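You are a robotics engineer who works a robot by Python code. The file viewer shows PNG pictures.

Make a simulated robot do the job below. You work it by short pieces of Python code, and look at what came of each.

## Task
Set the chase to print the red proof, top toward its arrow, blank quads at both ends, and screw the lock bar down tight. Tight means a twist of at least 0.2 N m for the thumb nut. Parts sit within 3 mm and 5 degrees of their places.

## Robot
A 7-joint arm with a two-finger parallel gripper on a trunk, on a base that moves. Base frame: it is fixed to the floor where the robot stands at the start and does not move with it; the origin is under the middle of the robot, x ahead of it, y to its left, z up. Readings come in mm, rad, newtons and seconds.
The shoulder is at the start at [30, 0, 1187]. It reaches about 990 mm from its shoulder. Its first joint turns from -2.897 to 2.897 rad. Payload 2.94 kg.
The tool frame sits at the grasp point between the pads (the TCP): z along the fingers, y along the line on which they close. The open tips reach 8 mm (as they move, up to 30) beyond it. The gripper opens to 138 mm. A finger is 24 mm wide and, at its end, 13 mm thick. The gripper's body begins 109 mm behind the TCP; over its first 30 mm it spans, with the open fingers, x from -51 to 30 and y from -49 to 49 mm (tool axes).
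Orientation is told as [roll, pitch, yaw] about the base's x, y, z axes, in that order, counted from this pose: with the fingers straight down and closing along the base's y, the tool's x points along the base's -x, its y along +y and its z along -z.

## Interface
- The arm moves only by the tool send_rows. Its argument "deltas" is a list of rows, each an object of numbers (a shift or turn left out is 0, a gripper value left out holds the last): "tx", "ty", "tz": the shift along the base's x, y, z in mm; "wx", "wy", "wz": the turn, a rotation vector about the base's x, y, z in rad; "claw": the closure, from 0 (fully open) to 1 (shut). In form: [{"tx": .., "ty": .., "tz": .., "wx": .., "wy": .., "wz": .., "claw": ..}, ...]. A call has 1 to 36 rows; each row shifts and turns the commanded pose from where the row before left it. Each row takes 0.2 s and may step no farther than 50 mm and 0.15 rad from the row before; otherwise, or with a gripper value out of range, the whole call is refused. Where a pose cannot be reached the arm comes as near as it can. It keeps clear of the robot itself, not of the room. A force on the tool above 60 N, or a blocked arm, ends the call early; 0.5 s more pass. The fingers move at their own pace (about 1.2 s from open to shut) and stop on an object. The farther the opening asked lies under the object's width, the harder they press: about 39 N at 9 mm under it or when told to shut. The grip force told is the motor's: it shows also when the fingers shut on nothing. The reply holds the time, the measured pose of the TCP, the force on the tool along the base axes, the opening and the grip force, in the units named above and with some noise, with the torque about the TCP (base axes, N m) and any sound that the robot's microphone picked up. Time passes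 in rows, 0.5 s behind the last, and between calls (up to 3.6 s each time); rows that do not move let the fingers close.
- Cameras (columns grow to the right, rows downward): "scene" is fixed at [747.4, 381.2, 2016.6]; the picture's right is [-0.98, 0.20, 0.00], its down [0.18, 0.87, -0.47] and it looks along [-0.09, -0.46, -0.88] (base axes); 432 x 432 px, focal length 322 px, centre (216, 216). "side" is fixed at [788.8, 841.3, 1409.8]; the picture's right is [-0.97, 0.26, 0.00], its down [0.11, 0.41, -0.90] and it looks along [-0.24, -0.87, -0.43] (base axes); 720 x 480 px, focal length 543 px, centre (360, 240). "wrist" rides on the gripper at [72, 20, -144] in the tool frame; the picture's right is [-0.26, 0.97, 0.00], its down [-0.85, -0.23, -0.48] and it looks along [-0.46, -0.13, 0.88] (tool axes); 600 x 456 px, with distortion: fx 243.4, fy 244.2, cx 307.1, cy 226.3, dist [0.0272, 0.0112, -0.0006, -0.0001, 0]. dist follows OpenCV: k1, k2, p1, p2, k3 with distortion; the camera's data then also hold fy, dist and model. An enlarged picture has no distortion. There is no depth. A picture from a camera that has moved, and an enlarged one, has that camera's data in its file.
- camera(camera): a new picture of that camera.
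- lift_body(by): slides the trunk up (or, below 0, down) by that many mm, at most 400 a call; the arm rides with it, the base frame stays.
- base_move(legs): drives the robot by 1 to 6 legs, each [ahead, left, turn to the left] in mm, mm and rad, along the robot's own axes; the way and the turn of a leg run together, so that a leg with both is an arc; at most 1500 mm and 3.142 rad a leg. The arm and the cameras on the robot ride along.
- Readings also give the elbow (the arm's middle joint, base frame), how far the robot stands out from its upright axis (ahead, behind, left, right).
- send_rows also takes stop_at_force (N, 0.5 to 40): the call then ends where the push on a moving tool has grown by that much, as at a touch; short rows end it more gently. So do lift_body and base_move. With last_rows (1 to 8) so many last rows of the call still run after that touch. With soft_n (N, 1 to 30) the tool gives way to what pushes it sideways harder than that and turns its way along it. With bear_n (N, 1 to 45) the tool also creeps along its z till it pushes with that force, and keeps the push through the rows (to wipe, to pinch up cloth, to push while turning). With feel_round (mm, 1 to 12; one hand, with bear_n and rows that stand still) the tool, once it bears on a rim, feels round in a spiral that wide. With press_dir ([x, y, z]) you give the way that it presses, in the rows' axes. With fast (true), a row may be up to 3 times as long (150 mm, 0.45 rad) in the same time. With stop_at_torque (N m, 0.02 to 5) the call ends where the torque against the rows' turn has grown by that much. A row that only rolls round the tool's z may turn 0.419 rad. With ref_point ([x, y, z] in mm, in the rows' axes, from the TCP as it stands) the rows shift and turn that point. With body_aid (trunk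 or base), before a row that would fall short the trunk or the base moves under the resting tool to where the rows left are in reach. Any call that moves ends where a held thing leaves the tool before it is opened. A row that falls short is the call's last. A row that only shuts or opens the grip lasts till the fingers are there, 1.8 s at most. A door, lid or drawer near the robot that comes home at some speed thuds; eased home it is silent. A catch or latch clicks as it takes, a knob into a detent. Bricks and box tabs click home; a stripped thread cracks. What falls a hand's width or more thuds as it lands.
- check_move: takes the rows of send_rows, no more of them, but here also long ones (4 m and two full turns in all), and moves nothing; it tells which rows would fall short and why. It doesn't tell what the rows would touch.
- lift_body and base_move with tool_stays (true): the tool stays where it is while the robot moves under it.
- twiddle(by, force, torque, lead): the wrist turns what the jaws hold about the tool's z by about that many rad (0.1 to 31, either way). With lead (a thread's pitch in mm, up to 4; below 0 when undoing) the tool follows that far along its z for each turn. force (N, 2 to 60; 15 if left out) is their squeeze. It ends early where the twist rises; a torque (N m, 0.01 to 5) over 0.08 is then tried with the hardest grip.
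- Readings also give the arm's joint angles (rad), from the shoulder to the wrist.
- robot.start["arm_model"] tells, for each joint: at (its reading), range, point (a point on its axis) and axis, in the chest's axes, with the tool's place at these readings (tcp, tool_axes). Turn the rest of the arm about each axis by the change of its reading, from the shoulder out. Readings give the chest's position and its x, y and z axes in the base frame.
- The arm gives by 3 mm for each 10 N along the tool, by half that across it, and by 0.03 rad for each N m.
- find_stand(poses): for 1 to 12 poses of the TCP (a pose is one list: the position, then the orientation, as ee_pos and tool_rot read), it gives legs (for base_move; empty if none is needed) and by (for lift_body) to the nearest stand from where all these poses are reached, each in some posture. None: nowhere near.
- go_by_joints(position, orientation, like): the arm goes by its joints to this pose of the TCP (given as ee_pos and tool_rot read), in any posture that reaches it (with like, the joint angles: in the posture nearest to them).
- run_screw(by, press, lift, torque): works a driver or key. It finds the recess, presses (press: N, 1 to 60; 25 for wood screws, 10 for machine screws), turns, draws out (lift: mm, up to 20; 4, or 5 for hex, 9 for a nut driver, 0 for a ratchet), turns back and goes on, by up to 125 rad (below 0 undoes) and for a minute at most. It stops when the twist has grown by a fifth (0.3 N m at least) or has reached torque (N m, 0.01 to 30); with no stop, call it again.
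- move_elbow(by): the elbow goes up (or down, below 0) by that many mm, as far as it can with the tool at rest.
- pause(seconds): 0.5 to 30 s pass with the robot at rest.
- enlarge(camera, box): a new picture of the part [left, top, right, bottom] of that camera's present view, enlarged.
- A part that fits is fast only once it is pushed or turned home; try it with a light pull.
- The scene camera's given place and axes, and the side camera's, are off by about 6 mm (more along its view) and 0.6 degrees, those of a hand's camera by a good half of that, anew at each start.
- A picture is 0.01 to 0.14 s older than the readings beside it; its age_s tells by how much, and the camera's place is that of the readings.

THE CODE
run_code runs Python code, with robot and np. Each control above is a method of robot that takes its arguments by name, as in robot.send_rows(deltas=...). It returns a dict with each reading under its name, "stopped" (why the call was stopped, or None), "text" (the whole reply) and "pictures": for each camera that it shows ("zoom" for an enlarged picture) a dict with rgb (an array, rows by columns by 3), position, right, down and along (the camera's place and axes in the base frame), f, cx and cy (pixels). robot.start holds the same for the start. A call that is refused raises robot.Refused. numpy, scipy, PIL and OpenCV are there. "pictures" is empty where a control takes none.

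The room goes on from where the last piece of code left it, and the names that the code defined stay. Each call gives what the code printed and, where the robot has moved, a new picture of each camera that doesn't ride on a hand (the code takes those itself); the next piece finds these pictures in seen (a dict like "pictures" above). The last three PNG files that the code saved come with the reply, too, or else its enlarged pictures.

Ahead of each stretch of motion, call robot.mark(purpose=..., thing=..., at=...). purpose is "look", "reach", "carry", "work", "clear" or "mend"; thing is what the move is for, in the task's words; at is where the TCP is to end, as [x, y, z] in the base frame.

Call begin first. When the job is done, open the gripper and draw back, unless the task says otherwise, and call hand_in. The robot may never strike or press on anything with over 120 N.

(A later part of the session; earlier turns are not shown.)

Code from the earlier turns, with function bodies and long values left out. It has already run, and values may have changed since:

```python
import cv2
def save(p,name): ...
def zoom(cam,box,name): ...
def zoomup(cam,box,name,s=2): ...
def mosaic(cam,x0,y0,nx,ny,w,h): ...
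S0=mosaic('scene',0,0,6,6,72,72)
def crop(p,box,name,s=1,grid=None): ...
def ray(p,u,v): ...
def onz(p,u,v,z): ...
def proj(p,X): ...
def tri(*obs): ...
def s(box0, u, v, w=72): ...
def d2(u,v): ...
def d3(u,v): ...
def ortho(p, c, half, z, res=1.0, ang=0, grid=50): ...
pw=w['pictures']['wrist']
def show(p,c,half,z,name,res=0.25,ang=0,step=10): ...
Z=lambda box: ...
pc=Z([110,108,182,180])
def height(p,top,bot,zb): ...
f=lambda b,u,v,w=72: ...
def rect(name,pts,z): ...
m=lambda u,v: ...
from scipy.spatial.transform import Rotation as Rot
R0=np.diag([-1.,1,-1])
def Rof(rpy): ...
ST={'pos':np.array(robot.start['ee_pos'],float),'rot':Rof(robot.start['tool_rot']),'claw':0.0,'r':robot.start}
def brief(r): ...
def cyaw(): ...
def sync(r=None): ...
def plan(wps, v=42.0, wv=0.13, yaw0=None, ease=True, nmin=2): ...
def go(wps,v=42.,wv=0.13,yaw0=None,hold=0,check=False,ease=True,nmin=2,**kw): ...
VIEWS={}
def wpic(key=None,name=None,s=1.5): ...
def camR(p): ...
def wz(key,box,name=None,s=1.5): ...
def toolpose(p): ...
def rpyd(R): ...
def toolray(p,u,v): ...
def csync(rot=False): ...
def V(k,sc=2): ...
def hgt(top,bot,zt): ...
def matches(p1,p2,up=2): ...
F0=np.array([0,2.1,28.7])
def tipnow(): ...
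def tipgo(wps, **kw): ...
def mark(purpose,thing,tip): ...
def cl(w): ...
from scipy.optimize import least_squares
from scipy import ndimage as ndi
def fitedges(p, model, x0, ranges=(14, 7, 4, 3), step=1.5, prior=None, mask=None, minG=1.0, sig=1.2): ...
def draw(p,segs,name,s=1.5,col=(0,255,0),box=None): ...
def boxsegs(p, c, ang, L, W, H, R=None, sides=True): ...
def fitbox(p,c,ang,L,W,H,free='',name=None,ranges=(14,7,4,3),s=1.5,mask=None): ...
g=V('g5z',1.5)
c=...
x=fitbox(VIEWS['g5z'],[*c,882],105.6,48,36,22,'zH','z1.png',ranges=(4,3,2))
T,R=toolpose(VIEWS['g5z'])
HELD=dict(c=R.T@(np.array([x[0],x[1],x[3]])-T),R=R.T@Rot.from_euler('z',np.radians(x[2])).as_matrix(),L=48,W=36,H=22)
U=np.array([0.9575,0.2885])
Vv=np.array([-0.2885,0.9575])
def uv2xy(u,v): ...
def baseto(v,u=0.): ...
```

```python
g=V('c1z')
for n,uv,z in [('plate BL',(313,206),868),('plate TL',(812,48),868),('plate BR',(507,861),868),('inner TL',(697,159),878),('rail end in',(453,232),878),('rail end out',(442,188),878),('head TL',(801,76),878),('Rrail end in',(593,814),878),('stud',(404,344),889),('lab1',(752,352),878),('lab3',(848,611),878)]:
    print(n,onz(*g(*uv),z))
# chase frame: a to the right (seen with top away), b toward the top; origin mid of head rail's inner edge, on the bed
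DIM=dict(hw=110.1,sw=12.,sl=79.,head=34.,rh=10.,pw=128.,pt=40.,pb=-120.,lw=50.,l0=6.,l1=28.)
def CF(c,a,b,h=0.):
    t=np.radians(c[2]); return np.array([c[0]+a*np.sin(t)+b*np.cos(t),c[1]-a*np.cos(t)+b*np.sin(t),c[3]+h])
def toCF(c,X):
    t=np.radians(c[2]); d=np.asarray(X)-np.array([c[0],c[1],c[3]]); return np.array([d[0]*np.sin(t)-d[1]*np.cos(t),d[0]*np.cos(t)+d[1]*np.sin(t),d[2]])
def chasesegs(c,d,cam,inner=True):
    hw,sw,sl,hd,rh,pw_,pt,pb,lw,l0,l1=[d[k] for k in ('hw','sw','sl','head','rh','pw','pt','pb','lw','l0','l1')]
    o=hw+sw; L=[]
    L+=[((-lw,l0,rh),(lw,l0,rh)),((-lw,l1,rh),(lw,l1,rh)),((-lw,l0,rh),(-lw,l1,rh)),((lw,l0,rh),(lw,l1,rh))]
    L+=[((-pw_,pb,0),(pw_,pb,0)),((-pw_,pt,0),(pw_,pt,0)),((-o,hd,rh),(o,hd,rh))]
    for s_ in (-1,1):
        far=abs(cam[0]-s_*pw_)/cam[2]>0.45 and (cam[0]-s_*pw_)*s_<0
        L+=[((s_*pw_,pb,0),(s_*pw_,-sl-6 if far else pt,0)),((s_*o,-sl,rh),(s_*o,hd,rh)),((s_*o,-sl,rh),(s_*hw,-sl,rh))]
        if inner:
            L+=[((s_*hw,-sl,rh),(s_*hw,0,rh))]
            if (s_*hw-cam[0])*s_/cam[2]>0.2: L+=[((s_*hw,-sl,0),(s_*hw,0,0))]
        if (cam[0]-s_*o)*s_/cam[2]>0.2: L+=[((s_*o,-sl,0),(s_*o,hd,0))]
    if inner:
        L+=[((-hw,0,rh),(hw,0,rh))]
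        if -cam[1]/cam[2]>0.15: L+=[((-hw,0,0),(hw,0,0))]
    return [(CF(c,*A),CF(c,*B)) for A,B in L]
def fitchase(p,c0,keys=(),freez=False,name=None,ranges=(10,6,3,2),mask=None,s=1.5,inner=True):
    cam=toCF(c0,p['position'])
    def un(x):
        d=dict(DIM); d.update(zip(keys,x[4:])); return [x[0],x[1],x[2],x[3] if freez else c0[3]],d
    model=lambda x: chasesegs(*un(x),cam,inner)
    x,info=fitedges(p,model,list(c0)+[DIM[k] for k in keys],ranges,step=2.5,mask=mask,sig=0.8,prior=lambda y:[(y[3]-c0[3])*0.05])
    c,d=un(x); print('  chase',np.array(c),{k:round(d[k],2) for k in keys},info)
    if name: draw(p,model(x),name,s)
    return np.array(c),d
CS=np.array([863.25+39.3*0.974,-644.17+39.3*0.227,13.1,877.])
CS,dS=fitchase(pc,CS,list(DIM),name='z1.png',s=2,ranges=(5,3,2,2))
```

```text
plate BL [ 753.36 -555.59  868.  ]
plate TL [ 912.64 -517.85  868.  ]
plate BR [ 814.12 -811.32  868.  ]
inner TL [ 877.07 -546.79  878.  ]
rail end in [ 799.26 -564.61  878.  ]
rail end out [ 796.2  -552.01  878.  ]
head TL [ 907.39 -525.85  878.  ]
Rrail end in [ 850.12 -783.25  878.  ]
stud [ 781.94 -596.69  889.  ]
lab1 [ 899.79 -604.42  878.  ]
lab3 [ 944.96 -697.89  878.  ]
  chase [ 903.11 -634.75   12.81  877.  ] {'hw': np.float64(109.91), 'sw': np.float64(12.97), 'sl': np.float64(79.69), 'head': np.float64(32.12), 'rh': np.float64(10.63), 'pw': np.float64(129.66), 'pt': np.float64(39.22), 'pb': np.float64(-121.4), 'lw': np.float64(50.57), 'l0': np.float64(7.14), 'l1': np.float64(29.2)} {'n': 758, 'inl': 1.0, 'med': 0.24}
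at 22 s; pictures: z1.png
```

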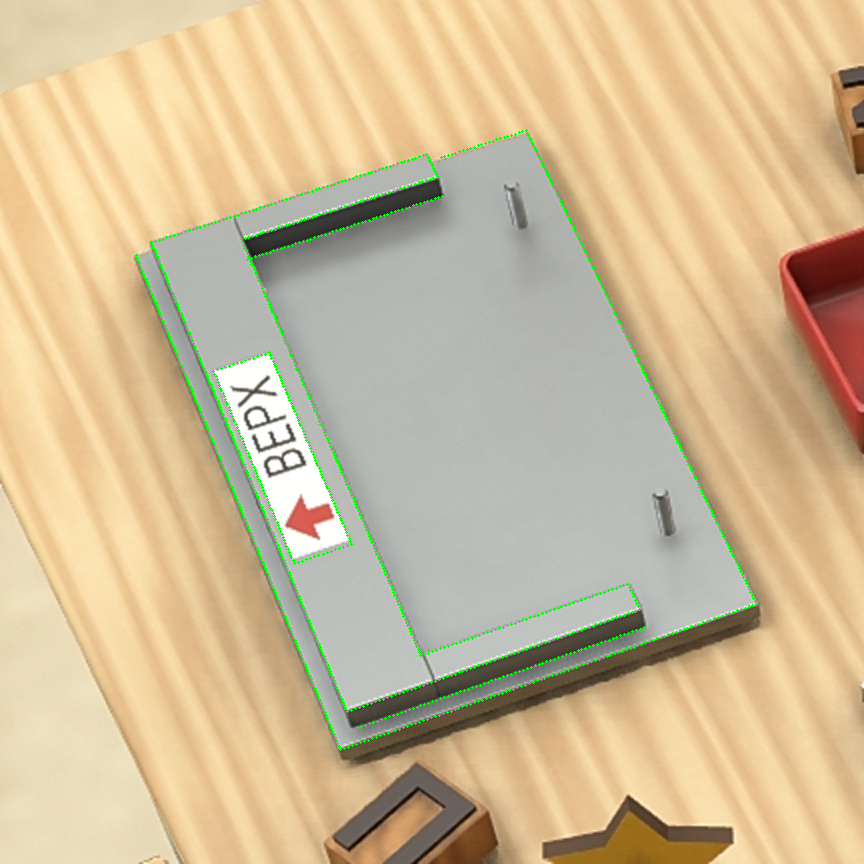

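```python
import itertools
def gmask(p,held=None,w=None,pad=3):
    T,R=toolpose(p); w=ST['r']['width'] if w is None else w
    H,W=p['rgb'].shape[:2]; m=np.zeros((H,W),np.uint8)
    def hull(P):
        X=T+np.array(P)@R.T
        uv=proj(p,X); cv2.fillConvexPoly(m,cv2.convexHull(np.clip(uv,-20000,20000).astype(np.int32)),1)
    for s_ in (-1,1):
        hull([(x,F0[1]+s_*(w/2+y),z) for x in (-12.5,12.5) for y in (0,13.5) for z in (-10,29)])
        hull([(x,F0[1]+s_*(w/2+y),z) for x in (-12.5,12.5) for y in (0,13) for z in (-95,-10)])
        hull([(x,F0[1]+s_*(w/2+y),z) for x in (-17,17) for y in (4,22) for z in (-62,-2)])
    if held:
        hull([held['c']+held['R']@np.array([i*held['L']/2,j*held['W']/2,k]) for i in (-1,1) for j in (-1,1) for k in (1.5,-held['H'])])
    # body edge
    a,b=proj(p,T+R@np.array([30,-49,-108])),proj(p,T+R@np.array([30,49,-108]))
    jj,ii=np.meshgrid(np.arange(W),np.arange(H)); yn=(ii-p['cy'])/p['f']; xn=(jj-p['cx'])/p['f']
    m[yn>0.49-0.15*xn]=1
    return cv2.dilate(m,np.ones((2*pad+1,2*pad+1),np.uint8))>0
DIM={k:float(v)*1.018 for k,v in dS.items()}
q=VIEWS['c1z']
CW=np.array([877.07+112*0.227,-546.79-112*0.974,13.1,868.])
CW,dW=fitchase(q,CW,[k for k in DIM if k!='rh'],name='z1.png',ranges=(4,3,2,2),mask=gmask(q,HELD))
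PARTS={'I':((665.3,-767.5,890),5.5,47,32,21),'A':((566,-549.2,890),142.2,47,35,21),'K':((539.9,-465.6,890),154,47,35,21),'H':((506.4,-121,890),59.5,47,35,21),'G':((527.3,174.6,890),101.6,47,35,21),
'Q1':((643.5,-533.3,886),60,47,19.5,17),'Q2':((612,-411.5,886),173,47,19.5,17),'R2':((624.3,55.2,890),107.2,217.5,15.3,21),'Rd':((381.7,313.3,890),23.7,217.5,15.3,21),'bar':((672.1,-375.1,882),106.7,244.2,34.2,13)}
SP={}
for k,(c,a,L,W,H) in PARTS.items():
    uv=proj(S0,c).astype(int); x0,y0=uv[0]-220,uv[1]-220
    sub=dict(S0); sub['rgb']=S0['rgb'][y0:y0+440,x0:x0+440]; sub['cx']=S0['cx']-x0; sub['cy']=S0['cy']-y0
    print(k,end=''); SP[k]=fitbox(sub,c,a,L,W,H,'LWH',ranges=(4,3,2),name='z2.png' if k=='I' else None,s=2)
```

```text
chase [ 903.29 -655.44   13.24  868.  ] {'hw': np.float64(112.52), 'sw': np.float64(12.54), 'sl': np.float64(80.34), 'head': np.float64(32.88), 'pw': np.float64(131.72), 'pt': np.float64(40.5), 'pb': np.float64(-122.96), 'lw': np.float64(50.36), 'l0': np.float64(8.01), 'l1': np.float64(30.63)} {'n': 607, 'inl': 1.0, 'med': 0.03}
I  box [ 665.7  -767.69    5.22   46.32   32.08   24.77] ['L', 'W', 'H'] {'n': 115, 'inl': 0.97, 'med': 0.04}
A  box [ 566.22 -548.79  141.42   46.12   35.01   21.45] ['L', 'W', 'H'] {'n': 135, 'inl': 0.96, 'med': 0.16}
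K  box [ 539.16 -464.81  152.64   44.74   34.8    21.48] ['L', 'W', 'H'] {'n': 132, 'inl': 0.98, 'med': 0.08}
H  box [ 506.68 -120.36   59.93   46.48   35.9    22.53] ['L', 'W', 'H'] {'n': 134, 'inl': 0.96, 'med': 0.25}
G  box [527.78 174.93 101.11  47.27  35.5   23.6 ] ['L', 'W', 'H'] {'n': 116, 'inl': 0.99, 'med': 0.22}
Q1  box [ 643.99 -534.03   59.28   47.39   19.03   18.5 ] ['L', 'W', 'H'] {'n': 115, 'inl': 0.97, 'med': 0.29}
Q2  box [ 611.2  -411.85  173.37   49.02   19.03   20.11] ['L', 'W', 'H'] {'n': 104, 'inl': 1.0, 'med': 0.24}
R2  box [624.27  55.38 107.1  217.81  11.04  38.06] ['L', 'W', 'H'] {'n': 432, 'inl': 1.0, 'med': 0.02}
Rd  box [381.46 313.33  23.64 217.08  15.19  27.4 ] ['L', 'W', 'H'] {'n': 414, 'inl': 0.96, 'med': 0.19}
bar  box [ 672.23 -375.02  106.68  245.16   34.64   -0.  ] ['L', 'W', 'H'] {'n': 546, 'inl': 1.0, 'med': 0.01}
at 22 s; pictures: z1.png, z2.png
```

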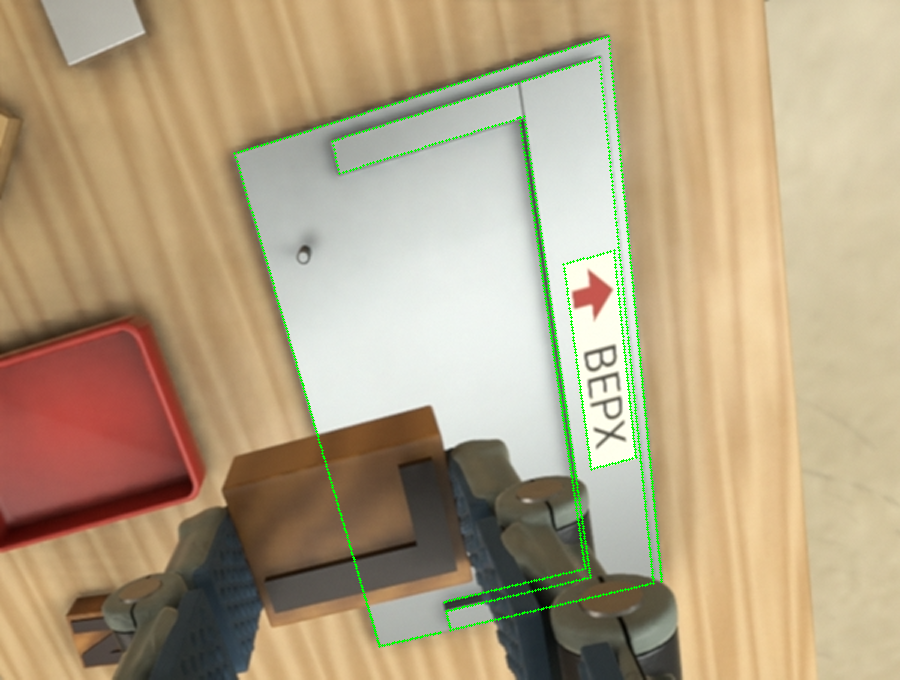

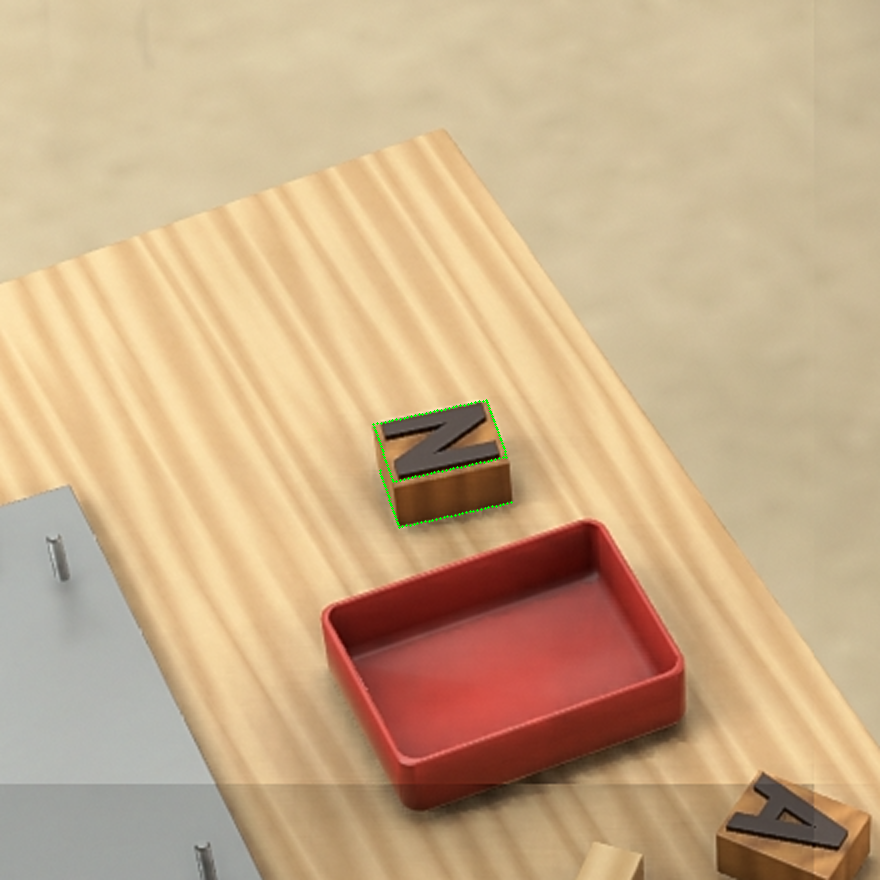

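```python
DIM.update({k:float(v) for k,v in dW.items()}); DIM['rh']=10.
P=CF(CW,-36.8,-41.7,15+18)
mark('carry','sort Г',P-[0,0,18])
tipgo([(P[0]-4,P[1],P[2]+70,CW[2]-90,cl(39)),(*P,CW[2]-90,cl(39))],hold=1)
WB=[150,15,480,266]
q=wz('c2z',[130,30,490,304])
CW2,d2_=fitchase(q,CW,[],freez=True,name='z1.png',ranges=(10,6,3,2),mask=gmask(q,HELD),s=2)
```

```text
tip [ 800.03 -631.89 1105.49] [ -0.02  -0.07 -76.83]
t 24.0 pos [853.9, -629.7, 930.3] rot [  0.    -0.06 -76.83] F [0.9, 0.5, 0.6] M [0.0, 0.0, 0.01] w 48.0 g 31.3 stop None
   q [-0.14  0.95 -0.05  1.2   0.05  0.99  1.42] base [201.3, -695.2, 0.001] chest [202.6, -695.7, 1186.5] cmd [ 852.23 -629.61  929.7 ]
    ["joints allow a turn about the tool's z of: [1.92, -4.887]"]
  tip [ 855.59 -626.71  902.29] [  0.03  -0.08 -76.82]
  chase [ 903.9  -654.26   13.28  870.15] {} {'n': 329, 'inl': 0.95, 'med': 0.49}
at 24 s; pictures: scene, side, z1.png
```

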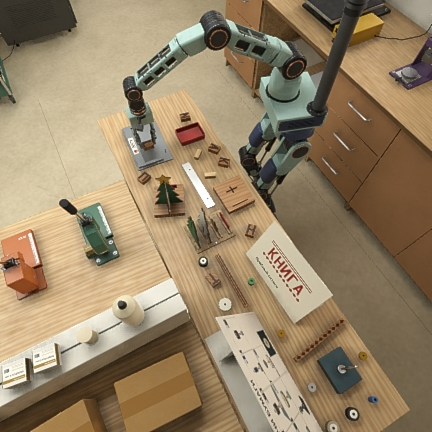

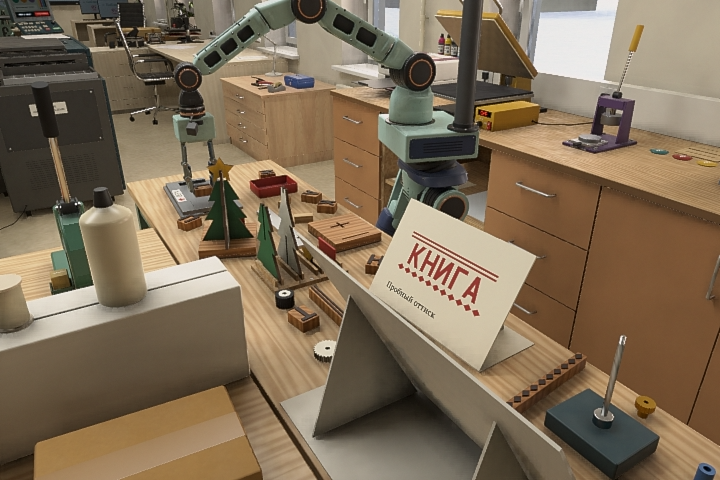

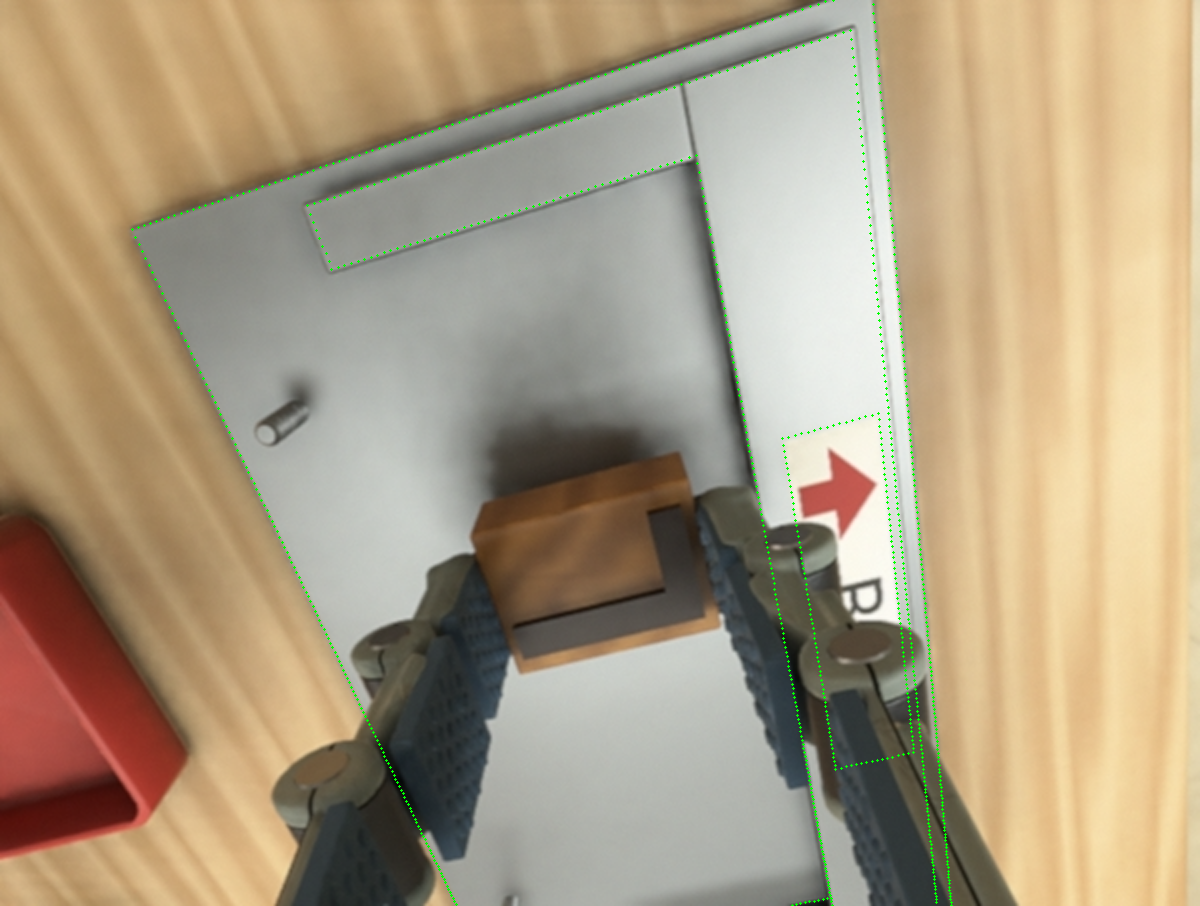

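```python
def wmosaic(key,x0,y0,nx,ny,w=150,h=114):
    # resample several enlarged wrist pictures into one pinhole picture
    ps=[wz(None,[x0+i*(w-10),y0+j*(h-10),x0+i*(w-10)+w,y0+j*(h-10)+h]) for j in range(ny) for i in range(nx)]
    f_=900.; xl=min(-p['cx']/p['f'] for p in ps); xr=max((p['rgb'].shape[1]-p['cx'])/p['f'] for p in ps)
    yt=min(-p['cy']/p['f'] for p in ps); yb=max((p['rgb'].shape[0]-p['cy'])/p['f'] for p in ps)
    W=int((xr-xl)*f_);H=int((yb-yt)*f_); out=dict(ps[0]); out.update(f=f_,cx=-xl*f_,cy=-yt*f_)
    jj,ii=np.meshgrid(np.arange(W)+0.5,np.arange(H)+0.5); acc=np.zeros((H,W,3),np.float32); ws=np.zeros((H,W),np.float32)
    for p in ps:
        mx=((jj-out['cx'])/f_*p['f']+p['cx']-0.5).astype(np.float32); my=((ii-out['cy'])/f_*p['f']+p['cy']-0.5).astype(np.float32)
        h_,w_=p['rgb'].shape[:2]; wt=np.clip(np.minimum(np.minimum(mx,w_-1-mx),np.minimum(my,h_-1-my)),0,60)
        acc+=cv2.remap(p['rgb'],mx,my,cv2.INTER_LINEAR)*wt[...,None]; ws+=wt
    out['rgb']=(acc/np.maximum(ws,1e-6)[...,None]).astype(np.uint8); out['void']=cv2.dilate((ws<=0).astype(np.uint8),np.ones((31,31),np.uint8))>0
    if key: VIEWS[key]=out
    return out
def edgeobs(p,segs,rg,mask=None,step=2.5,sig=1.0,minG=1.0):
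    I=ndi.gaussian_filter(np.asarray(p['rgb']).astype(np.float32),(sig,sig,0)); H,W=I.shape[:2]; obs=[]
    for k,(A,B) in enumerate(segs):
        n=max(1,int(np.linalg.norm(B-A)/step)); ts=(np.arange(n)+0.5)/n
        if n>6: ts=ts[1:-1]
        P=proj(p,A+ts[:,None]*(B-A)); d=proj(p,B)-proj(p,A); d/=np.linalg.norm(d); nn=np.array([-d[1],d[0]]); o=np.arange(-rg-1,rg+1.01,0.25)
        for t,uv in zip(ts,P):
            if not(rg+3<uv[0]<W-rg-3 and rg+3<uv[1]<H-rg-3): continue
            if mask is not None and mask[int(uv[1]),int(uv[0])]: continue
            pr=0
            for a_ in (-2,0,2):
                Q=uv+o[:,None]*nn+a_*d-0.5
                pr=pr+np.stack([ndi.map_coordinates(I[...,c],[Q[:,1],Q[:,0]],order=1) for c in range(3)],1)/3
            gq=np.linalg.norm(pr[8:]-pr[:-8],axis=1)/2; oo=o[4:-4]; j=np.argmax(gq*np.exp(-0.3*(oo/rg)**2))
            while 0<j<len(oo)-1 and max(gq[j-1],gq[j+1])>gq[j]: j+= 1 if gq[j+1]>gq[j-1] else -1
            if 0<j<len(oo)-1 and gq[j]>minG: obs.append((k,t,uv+oo[j]*nn,nn))
    return [np.array([o_[i] for o_ in obs]) for i in range(4)]
def camadj(p,rv,dp=(0,0,0)):
    M=camR(p)@Rot.from_rotvec(np.radians(rv)).as_matrix(); q=dict(p); q.update(right=M[:,0],down=M[:,1],along=M[:,2],position=np.array(p['position'])+np.array(dp)); return q
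m2=wmosaic('c2m',170,10,2,4)
keys=list(DIM)
imgs=[(VIEWS['c1z'],gmask(VIEWS['c1z'],HELD)),(m2,gmask(m2,HELD)|m2['void']),(pc,None)]
def unp(x):
    c=x[:4]; d=dict(zip(keys,x[4:15])); rv=x[15:18]
    return c,d,[camadj(imgs[0][0],rv,[x[18],x[19],0]),camadj(imgs[1][0],rv),camadj(pc,x[20:23],x[23:26])]
x=np.r_[CW2[:3],872.3,[DIM[k]*0.9895 for k in keys],0,0,0,0.6,1.2,0,0,0,np.array([CW2[0],CW2[1],872.3])-CS[[0,1,3]]]
cams=[toCF(CW2,p['position']) for p,_ in imgs]
for rg in (5,3,2,2):
    c,d,ps=unp(x); O=[edgeobs(p,chasesegs(c,d,cm),rg*(2 if i==1 else 1),m) for i,(p,cm,(_,m)) in enumerate(zip(ps,cams,imgs))]
    def res(y):
        c,d,ps=unp(y); out=[]
        for p,cm,(K,Tt,Uu,N) in zip(ps,cams,O):
            sg=np.array(chasesegs(c,d,cm)); X=sg[K,0]+Tt[:,None]*(sg[K,1]-sg[K,0]); out.append(((proj(p,X)-Uu)*N).sum(1))
        return np.r_[np.concatenate(out),y[18:20]*0.5,y[20:23]*0.5,y[23:26]*0.04]
    so=least_squares(res,x,loss='soft_l1',f_scale=0.6); x=so.x
print(x[:4],{k:round(v,2) for k,v in zip(keys,x[4:15].tolist())},x[15:],np.median(np.abs(so.fun)))
c,d,ps=unp(x); XJ=x.copy()
draw(ps[1],chasesegs(c,d,cams[1]),'z1.png',0.9,box=(0,0,1100,1350))
```

```text
[ 902.93 -652.93   13.35  872.85] {'hw': 110.75, 'sw': 12.88, 'sl': 79.97, 'head': 32.55, 'rh': 10.71, 'pw': 130.12, 'pt': 39.65, 'pb': -121.63, 'lw': 49.41, 'l0': 7.68, 'l1': 29.68} [ -0.02  -0.1   -0.18   1.78   1.19   0.35   0.07  -0.65  -1.46 -11.17  -4.68] 0.2415576873231488
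at 24 s; pictures: z1.png
```

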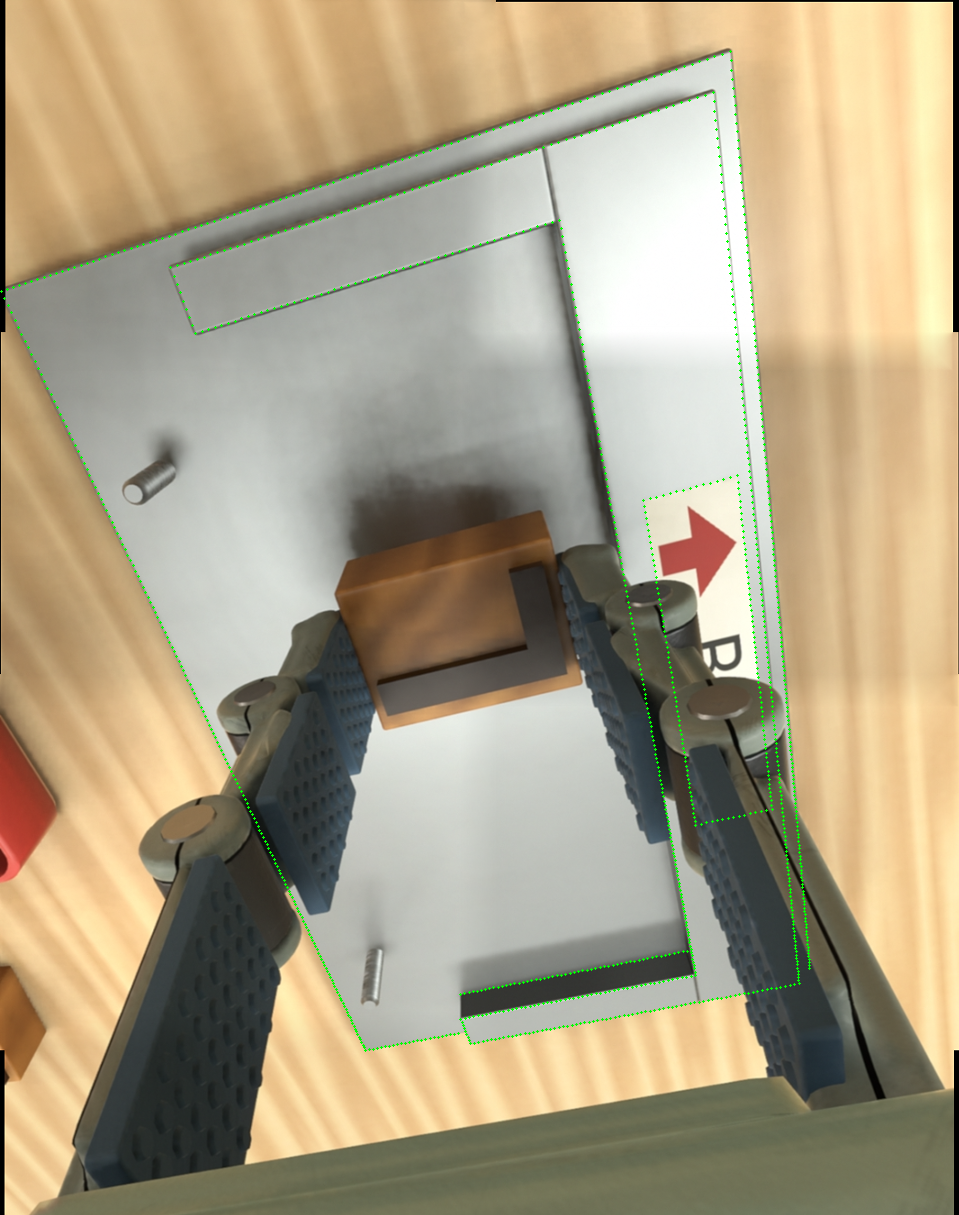

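```python
DIM={k:float(v) for k,v in d.items()}; CW=np.array(c); RV=XJ[15:18].copy(); SADJ=(XJ[20:23].copy(),XJ[23:26].copy()); CSC=CW.copy()
def heldnow(p):
    T,R=toolpose(p); c=T+R@HELD['c']; e=R@HELD['R']@[1,0,0]; return c,np.degrees(np.arctan2(e[1],e[0]))
def survey(name='z1.png',tiles=(170,10,2,4),box=None,s=0.8,freez=True,inner=True,fit=True,extra=None,xmask=None):
    global CW
    m=wmosaic('m',*tiles); ma=camadj(m,RV)
    mk=gmask(m,HELD)|m['void']
    if xmask is not None: mk=mk|xmask(ma)
    CW,_=fitchase(ma,CW,[],freez=freez,ranges=(12,6,4,3),mask=mk,inner=inner)
    sg=chasesegs(CW,DIM,toCF(CW,ma['position']),inner); out=None
    if HELD:
        c,a=heldnow(m)
        if fit:
            xx=fitbox(ma,c,a,HELD['L'],HELD['W'],HELD['H'],ranges=(4,3,2)); c=np.array([xx[0],xx[1],c[2]]); a=xx[2]
        sg=sg+boxsegs(ma,c,a,HELD['L'],HELD['W'],HELD['H'])[0]
        out=np.r_[toCF(CW,c)-[0,0,HELD['H']],(a-CW[2]+45)%90-45]; print('  held in chase a,b,h,ang',out)
    if extra: sg=sg+extra(ma)
    if name: draw(ma,sg,name,s,box=box)
    VIEWS['ma']=ma
    return out
def nudge(cur,a,b,dz,v=6,dang=True,**kw):
    tip,e,T,R=tipnow(); dd=CF(CW,a,b,0)-CF(CW,cur[0],cur[1],0)
    ST['pos']=T.copy()
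    r=go([(T[0]+dd[0],T[1]+dd[1],T[2]+dz,cyaw()-(cur[3] if dang else 0),ST['claw'])],v=v,**kw); tipnow(); return r
cur=survey(None)
r=nudge(cur,-36.8,-41.5,-cur[2]-2,v=4,stop_at_force=2.5)
cur=survey(box=(0,0,1100,1250))
```

```text
chase [ 902.95 -652.93   13.36  872.87] {} {'n': 443, 'inl': 0.95, 'med': 0.25}
  box [ 855.1  -626.48   13.27] [] {'n': 131, 'inl': 0.95, 'med': 0.26}
  held in chase a,b,h,ang [-36.8  -40.44  14.21  -0.09]
  tip [ 855.59 -626.71  902.29] [  0.03  -0.08 -76.82]
t 25.5 pos [852.5, -628.3, 914.4] rot [  0.    -0.06 -76.83] F [0.2, 0.3, -1.2] M [-0.02, 0.03, -0.01] w 48.0 g 30.9 stop None
   q [-0.14  0.98 -0.05  1.21  0.05  0.96  1.42] base [201.3, -695.2, 0.001] chest [202.5, -695.7, 1186.5] cmd [ 852.49 -627.39  914.79]
    ["joints allow a turn about the tool's z of: [1.92, -4.887]"]
  tip [ 854.43 -627.67  886.51] [ -0.12  -0.14 -76.77]
  chase [ 903.16 -654.09   13.39  873.21] {} {'n': 438, 'inl': 0.96, 'med': 0.25}
  box [ 853.95 -627.43   13.36] [] {'n': 125, 'inl': 0.93, 'med': 0.33}
  held in chase a,b,h,ang [-37.33 -41.7   -1.92  -0.03]
at 26 s; pictures: scene, side, z1.png
```

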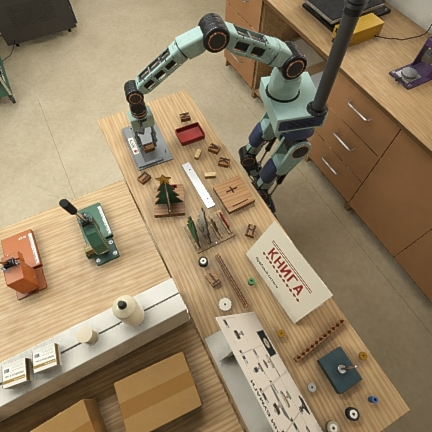

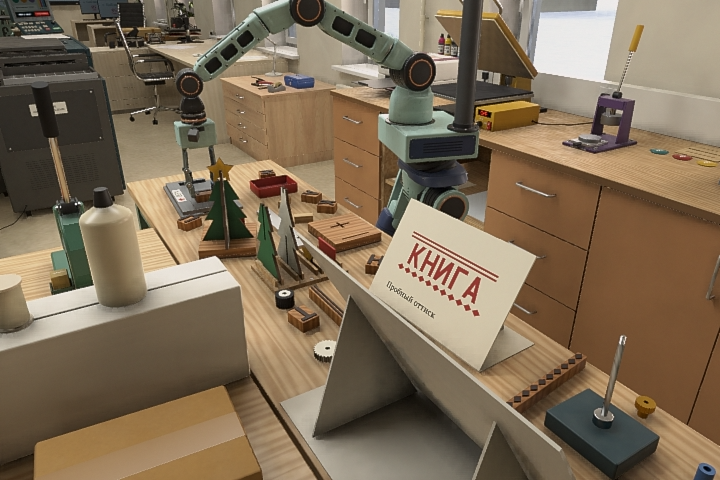

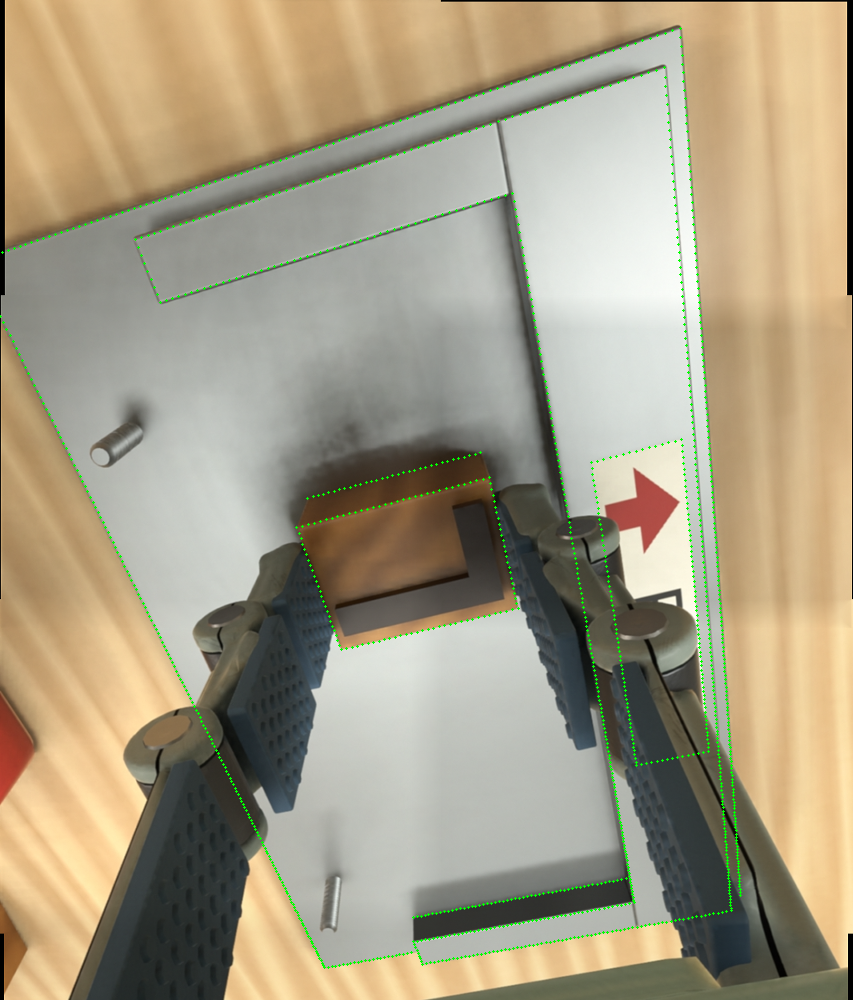

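```python
r=nudge(cur,cur[0]+0.2,cur[1],-5,v=1.2,stop_at_force=2.5,ease=False)
cur=survey(box=(0,0,1100,1250),s=0.6)
```

```text
tip [ 854.43 -627.67  886.51] [ -0.12  -0.14 -76.77]
t 26.6 pos [851.6, -628.2, 912.8] rot [  0.    -0.06 -76.83] F [0.0, 0.9, 1.2] M [0.03, 0.03, 0.02] w 48.0 g 30.6 stop stopped in row 3: the force on the tool changed by as much as was asked; the commanded pose now lies on the row's line, as far along as the tool got
   q [-0.14  0.98 -0.05  1.21  0.05  0.95  1.42] base [201.3, -695.2, 0.001] chest [202.4, -695.7, 1186.5] cmd [ 851.6 -628.2  912.8]
    ["joints allow a turn about the tool's z of: [1.92, -4.887]", "stopped in row 3: the force on the tool changed by as much as was asked; the commanded pose now lies on the row's line, as far along as the tool got"]
  tip [ 854.16 -627.58  885.34] [ -0.    -0.03 -76.82]
  chase [ 902.74 -654.     13.36  872.95] {} {'n': 435, 'inl': 0.93, 'med': 0.25}
  box [ 853.66 -627.34   13.27] [] {'n': 125, 'inl': 0.94, 'med': 0.26}
  held in chase a,b,h,ang [-37.27 -41.59  -2.83  -0.09]
at 27 s; pictures: scene, side, z1.png
```

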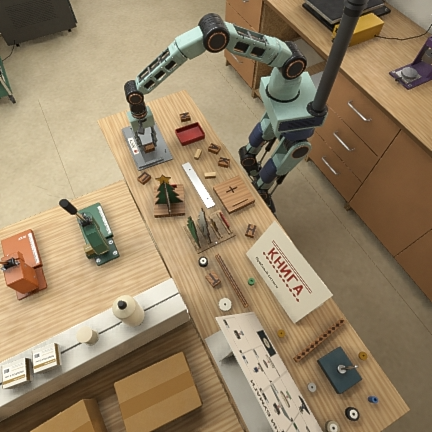

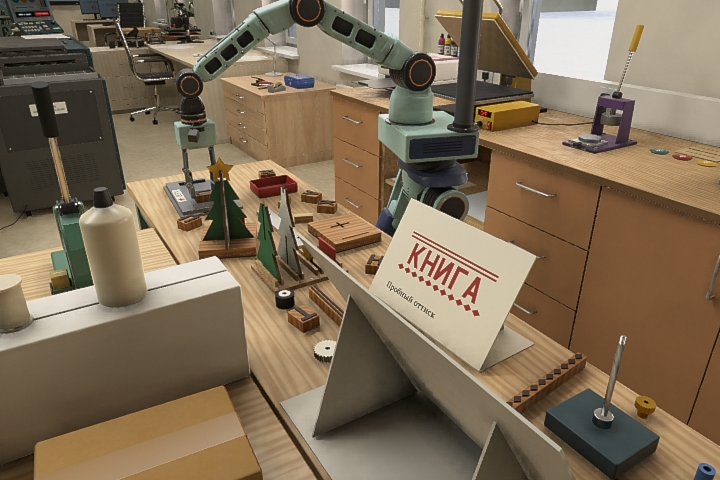

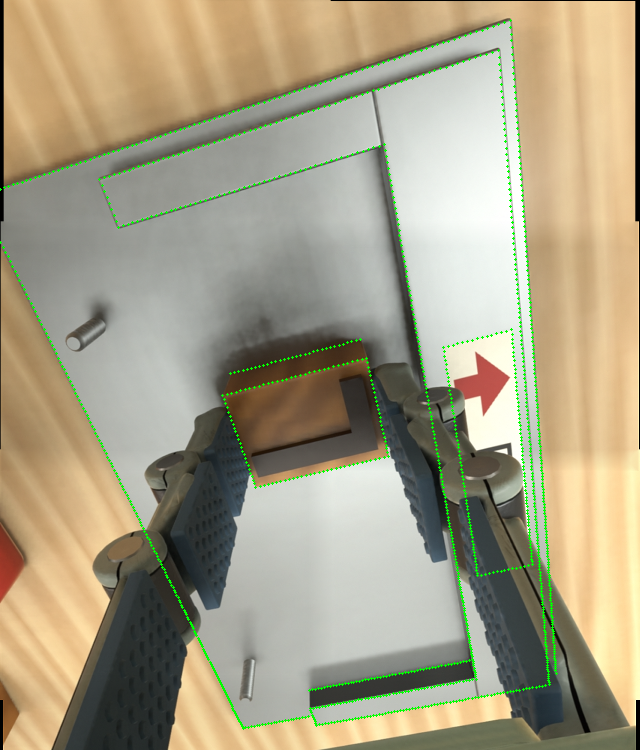

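```python
k_=1.015
DIM={k:v*k_ for k,v in DIM.items()}
cam=np.array(VIEWS['ma']['position']); o=cam+(CW[[0,1,3]]-cam)*k_; CW=np.array([o[0],o[1],CW[2],o[2]])
cur=survey(None)
r=nudge(cur,-36.4,-41.3,0.5,v=2)
cur=survey(None)
```

```text
chase [ 903.46 -655.51   13.36  870.17] {} {'n': 441, 'inl': 0.94, 'med': 0.25}
  box [ 853.7  -627.34   13.25] [] {'n': 127, 'inl': 0.91, 'med': 0.26}
  held in chase a,b,h,ang [-38.91 -41.91  -0.05  -0.11]
  tip [ 854.16 -627.58  885.34] [ -0.    -0.03 -76.82]
t 27.5 pos [852.5, -630.9, 914.3] rot [  0.    -0.06 -76.83] F [0.3, 0.7, 0.1] M [0.02, -0.02, -0.04] w 48.0 g 31.3 stop None
   q [-0.13  0.98 -0.05  1.21  0.05  0.96  1.41] base [201.3, -695.2, 0.001] chest [202.5, -695.7, 1186.5] cmd [ 853.28 -630.35  914.54]
    ["joints allow a turn about the tool's z of: [1.92, -4.887]"]
  tip [ 854.66 -630.88  884.9 ] [ -0.13  -0.21 -76.78]
  chase [ 903.26 -656.4    13.37  869.53] {} {'n': 445, 'inl': 0.91, 'med': 0.27}
  box [ 854.19 -630.64   13.37] [] {'n': 128, 'inl': 0.95, 'med': 0.33}
  held in chase a,b,h,ang [-36.41 -41.79   0.15   0.01]
at 28 s; pictures: scene, side, 202_zoom.png, 203_zoom.png, 204_zoom.png
```

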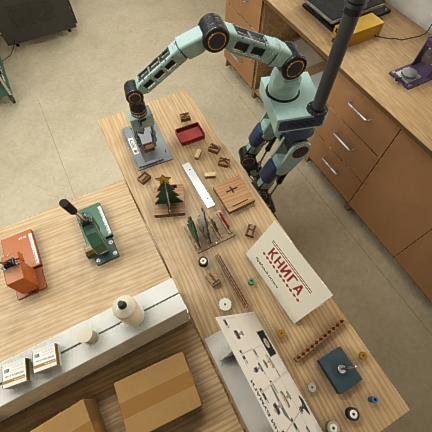

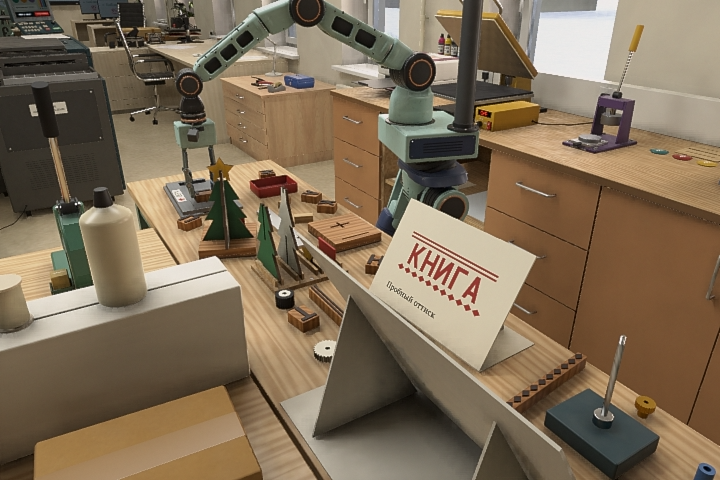

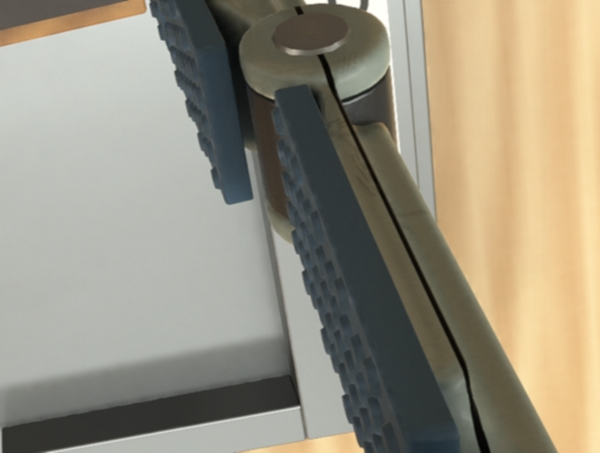

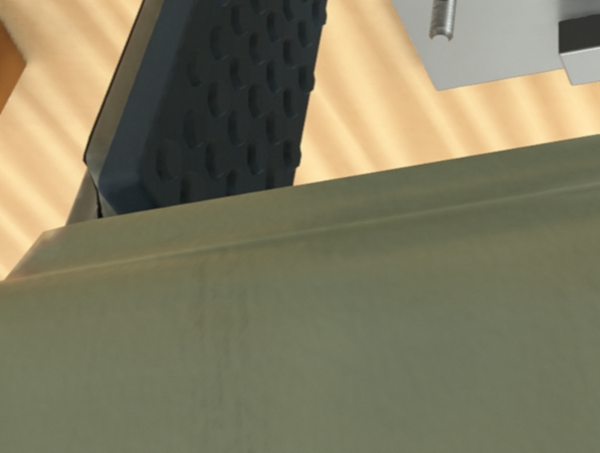

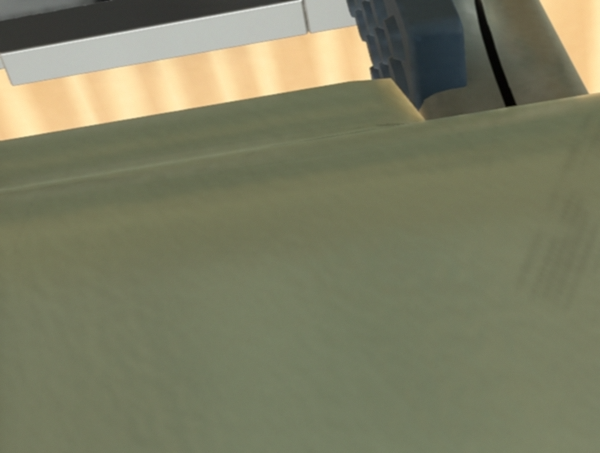

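```python
ZT=858.8
SA=lambda p: camadj(p,*SADJ)
def s2w(k,h):
    uv=proj(S0,[SP[k][0],SP[k][1],PARTS[k][0][2]]); return onz(SA(S0),*uv,ZT+h)
for k,h in [('Q1',18),('Q2',18),('A',22),('K',22),('H',22),('I',22),('bar',13),('G',22),('R2',22),('Rd',22)]: print(k,s2w(k,h))
g=V('c1p',1.5); rect('Q1',[g(524,266),g(577,293),g(542,418),g(490,393)],ZT+18)
def release(w,thing):
    tip,e,T,R=tipnow(); mark('clear',thing,tip+[0,0,30])
    r=robot.send_rows(deltas=[dict(claw=cl(w))]); ST['claw']=cl(w); ST['r']=r
    return tip,e
tip,e=release(60,'sort Г'); HELD=None
P=s2w('Q1',18)
mark('reach','blank quad',P-[0,0,7])
tipgo([(tip[0],tip[1],tip[2]+22,e[2],cl(60)),(tip[0]-60,tip[1]+20,935,-66,cl(62)),(P[0]+5,P[1]-2,915,-31,cl(64)),(P[0],P[1],P[2]+10,-30,cl(64))],hold=1)
def lookpart(c,ang,L,W,H,free='',box=[215,125,405,270],ranges=(16,9,5,3),name='z1.png',s=1.4):
    q=wz('pz',box); qa=camadj(q,RV); VIEWS['pa']=qa
    return fitbox(qa,c,ang,L,W,H,free,name,ranges=ranges,mask=gmask(q),s=s)
x=lookpart(P,60,48,20,18)
```

```text
Q1 [ 641.81 -559.48  876.8 ]
Q2 [ 607.61 -436.33  876.8 ]
A [ 563.44 -575.68  880.8 ]
K [ 535.36 -491.03  880.8 ]
H [ 499.6  -143.17  880.8 ]
I [ 665.9  -795.91  880.8 ]
bar [ 668.73 -398.86  871.8 ]
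G [518.35 154.91 880.8 ]
R2 [616.61  35.57 880.8 ]
Rd [369.63 292.77 880.8 ]
Q1 c [ 640.17 -554.91] sides [19.66 47.52 20.27 47.48] ang [ -27.65 -119.33  152.2    59.93]
  tip [ 854.66 -630.88  884.9 ] [ -0.13  -0.21 -76.78]
  tip [ 853.65 -630.27  885.85] [  0.01  -0.2  -76.4 ]
t 30.7 pos [642.5, -564.0, 914.7] rot [  0.     0.11 -30.14] F [0.2, 0.4, -0.1] M [-0.01, 0.0, 0.01] w 62.8 g 0.0 stop None
   q [-0.22  0.58  0.11  2.04 -0.12  0.53  0.94] base [201.4, -695.2, 0.001] chest [202.5, -695.7, 1186.5] cmd [ 640.67 -561.25  915.5 ]
    ["joints allow a turn about the tool's z of: [3.142, -4.712]"]
  tip [ 641.77 -562.55  885.25] [ -0.05   0.05 -30.2 ]
  box [ 639.92 -555.92   60.65] [] {'n': 108, 'inl': 0.69, 'med': 0.6}
at 31 s; pictures: scene, side, z1.png
```

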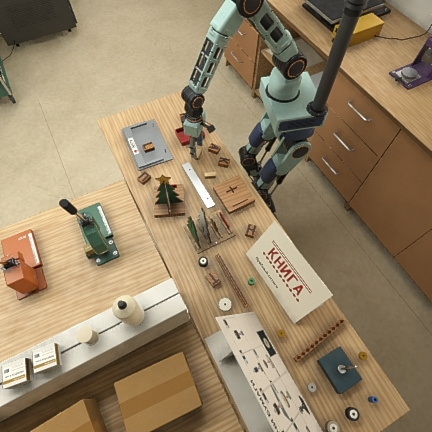

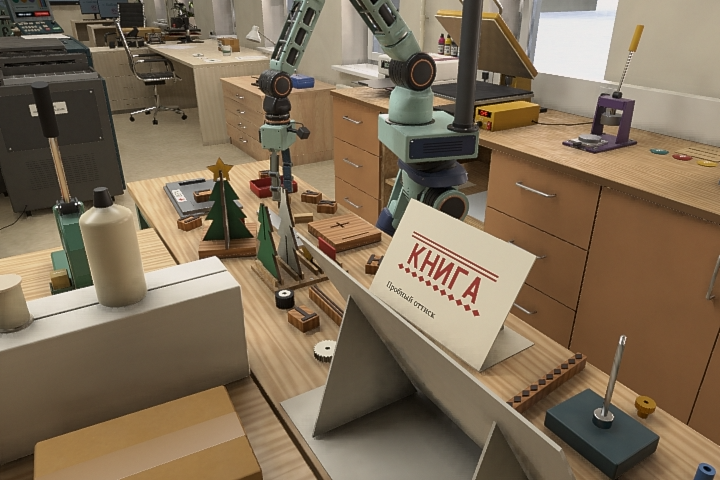

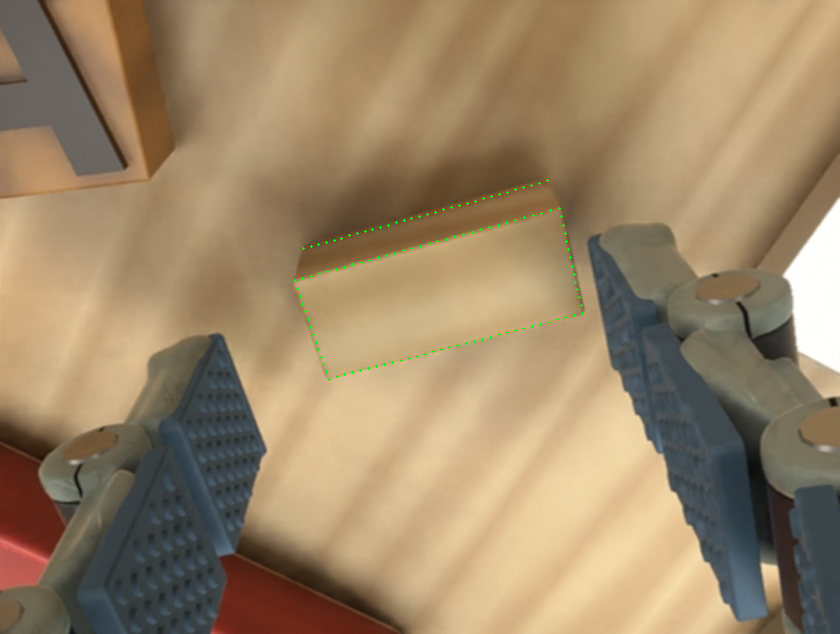

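```python
def grasp(x,H,depth,thing,yaw,L,W,offx=0.,wgrip=None,wopen=None,axis=90,ranges=(7,4,3,2),box=[215,125,405,270],name='z2.png',s=1.0):
    global HELD
    ex=-np.array([np.cos(np.radians(yaw)),np.sin(np.radians(yaw))]); t=np.array(x[:2])-offx*ex
    mark('reach',thing,[*t,ZT+H-depth]); tip,e,T,R=tipnow()
    c0=ST['claw'] if wopen is None else cl(wopen)
    zmid=min(tip[2]-2,ZT+H+4)
    r=tipgo([(*t,zmid,yaw,c0),(*t,ZT+H-depth,yaw,c0)],v=7,stop_at_force=4)
    if r['stopped']: return False
    r=robot.send_rows(deltas=[dict(claw=cl(wgrip))]); ST['claw']=cl(wgrip); brief(r)
    q=wz('hz',box); qa=camadj(q,RV); T,R=toolpose(q); tip=T+R@F0
    ey=R[:2,1]; c=np.array(x[:2])+ey*np.dot(tip[:2]-x[:2],ey)
    xx=fitbox(qa,[*c,ZT+H],rpyd(R)[2]+axis,L,W,H,'z' if axis==90 else '',name,ranges=ranges,s=s)
    z=xx[3] if axis==90 else ZT+H
    HELD=dict(c=R.T@(np.array([xx[0],xx[1],(z+ZT+H)/2])-T),R=R.T@Rot.from_euler('z',np.radians(xx[2])).as_matrix(),L=L,W=W,H=H)
    print('  HELD',HELD['c'],'table z seen',z-H); return True
x=fitbox(VIEWS['pa'],[x[0],x[1],ZT+18],x[2],48,20,18,'zWH',ranges=(3,2,2))
ok=grasp([639.9,-555.9],18,7.5,'blank quad',x[2]-90,48,20,offx=4,wgrip=39)
def carry(a,b,h,thing,via=(),lift=45,dyaw=-90,yaw0=None,**kw):
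    # held part's bottom centre to chase (a,b,h)
    tip,e,T,R=tipnow(); yaw=CW[2]+dyaw
    Rn=Rof([0,0,np.radians(yaw)]).as_matrix()@R0
    P=CF(CW,a,b,h+HELD['H'])-Rn@HELD['c']+Rn@F0
    mark('carry',thing,P-[0,0,h]); c=ST['claw']
    y0=e[2] if yaw0 is None else yaw0+((e[2]-yaw0+180)%360-180)
    return tipgo([(tip[0],tip[1],tip[2]+lift,y0+np.clip(yaw-y0,-4,4),c)]+[(*w,c) for w in via]+[(P[0]-2,P[1],P[2]+22,yaw,c),(*P,yaw,c)],hold=1,yaw0=y0,**kw)
if ok and 46<ST['r']['width']<50:
    carry(-100.5,-41.4,15,'blank quad',via=[(760,-562,940,-62)])
    cur=survey(box=(100,300,1100,1150),s=0.8)
```

```text
box [ 640.3  -556.21   60.61  875.75   20.25   19.51] ['z', 'W', 'H'] {'n': 107, 'inl': 0.94, 'med': 0.27}
  tip [ 641.77 -562.55  885.25] [ -0.05   0.05 -30.2 ]
  tip [ 641.77 -562.55  885.25] [ -0.05   0.05 -30.2 ]
t 32.1 pos [643.2, -559.2, 897.0] rot [ -0.06   0.29 -29.16] F [-0.5, 0.0, -0.9] M [0.01, -0.02, 0.01] w 62.8 g 0.0 stop None
   q [-0.23  0.62  0.11  2.03 -0.13  0.51  0.94] base [201.3, -695.2, 0.001] chest [202.4, -695.7, 1186.5] cmd [ 642.39 -559.68  898.  ]
    ["joints allow a turn about the tool's z of: [3.142, -4.712]"]
  tip [ 643.97 -557.53  871.19] [ -0.05   0.02 -29.17]
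t 33.2 pos [643.2, -559.3, 897.0] rot [ -0.06   0.29 -29.16] F [-0.8, 0.8, -0.8] M [-0.03, -0.01, 0.0] w 48.1 g 34.7 stop None
   q [-0.23  0.62  0.11  2.03 -0.13  0.5   0.94] base [201.3, -695.2, 0.001] chest [202.4, -695.7, 1186.5] cmd [ 642.39 -559.68  898.  ]
    ['mean force: [0.05, 0.17, -0.02]', "joints allow a turn about the tool's z of: [3.142, -4.712]"]
  box [ 639.61 -555.94   60.76  880.  ] ['z'] {'n': 107, 'inl': 0.86, 'med': 0.39}
  HELD [ 4.67  1.42 21.41] table z seen 861.9991499668223
  tip [ 644.02 -557.63  871.1 ] [ -0.05   0.01 -29.17]
  tip [ 644.02 -557.63  871.1 ] [ -0.05   0.01 -29.17]
t 35.7 pos [838.1, -573.5, 921.6] rot [  0.29   0.11 -76.49] F [-0.1, 0.4, -0.6] M [0.03, -0.02, 0.0] w 48.1 g 35.0 stop None
   q [-0.23  0.95 -0.06  1.24  0.06  0.95  1.5 ] base [201.3, -695.2, 0.001] chest [201.1, -694.8, 1187.4] cmd [ 839.47 -573.06  923.94]
    ["joints allow a turn about the tool's z of: [1.92, -5.061]"]
  tip [ 840.38 -571.02  892.39] [  0.16   0.05 -76.51]
  chase [ 902.46 -655.28   13.37  869.29] {} {'n': 286, 'inl': 0.77, 'med': 0.26}
  box [ 838.61 -567.02   13.26] [] {'n': 104, 'inl': 0.52, 'med': 1.06}
  held in chase a,b,h,ang [-100.63  -41.72   12.39   -0.1 ]
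at 36 s; pictures: scene, side, z2.png, z1.png
```

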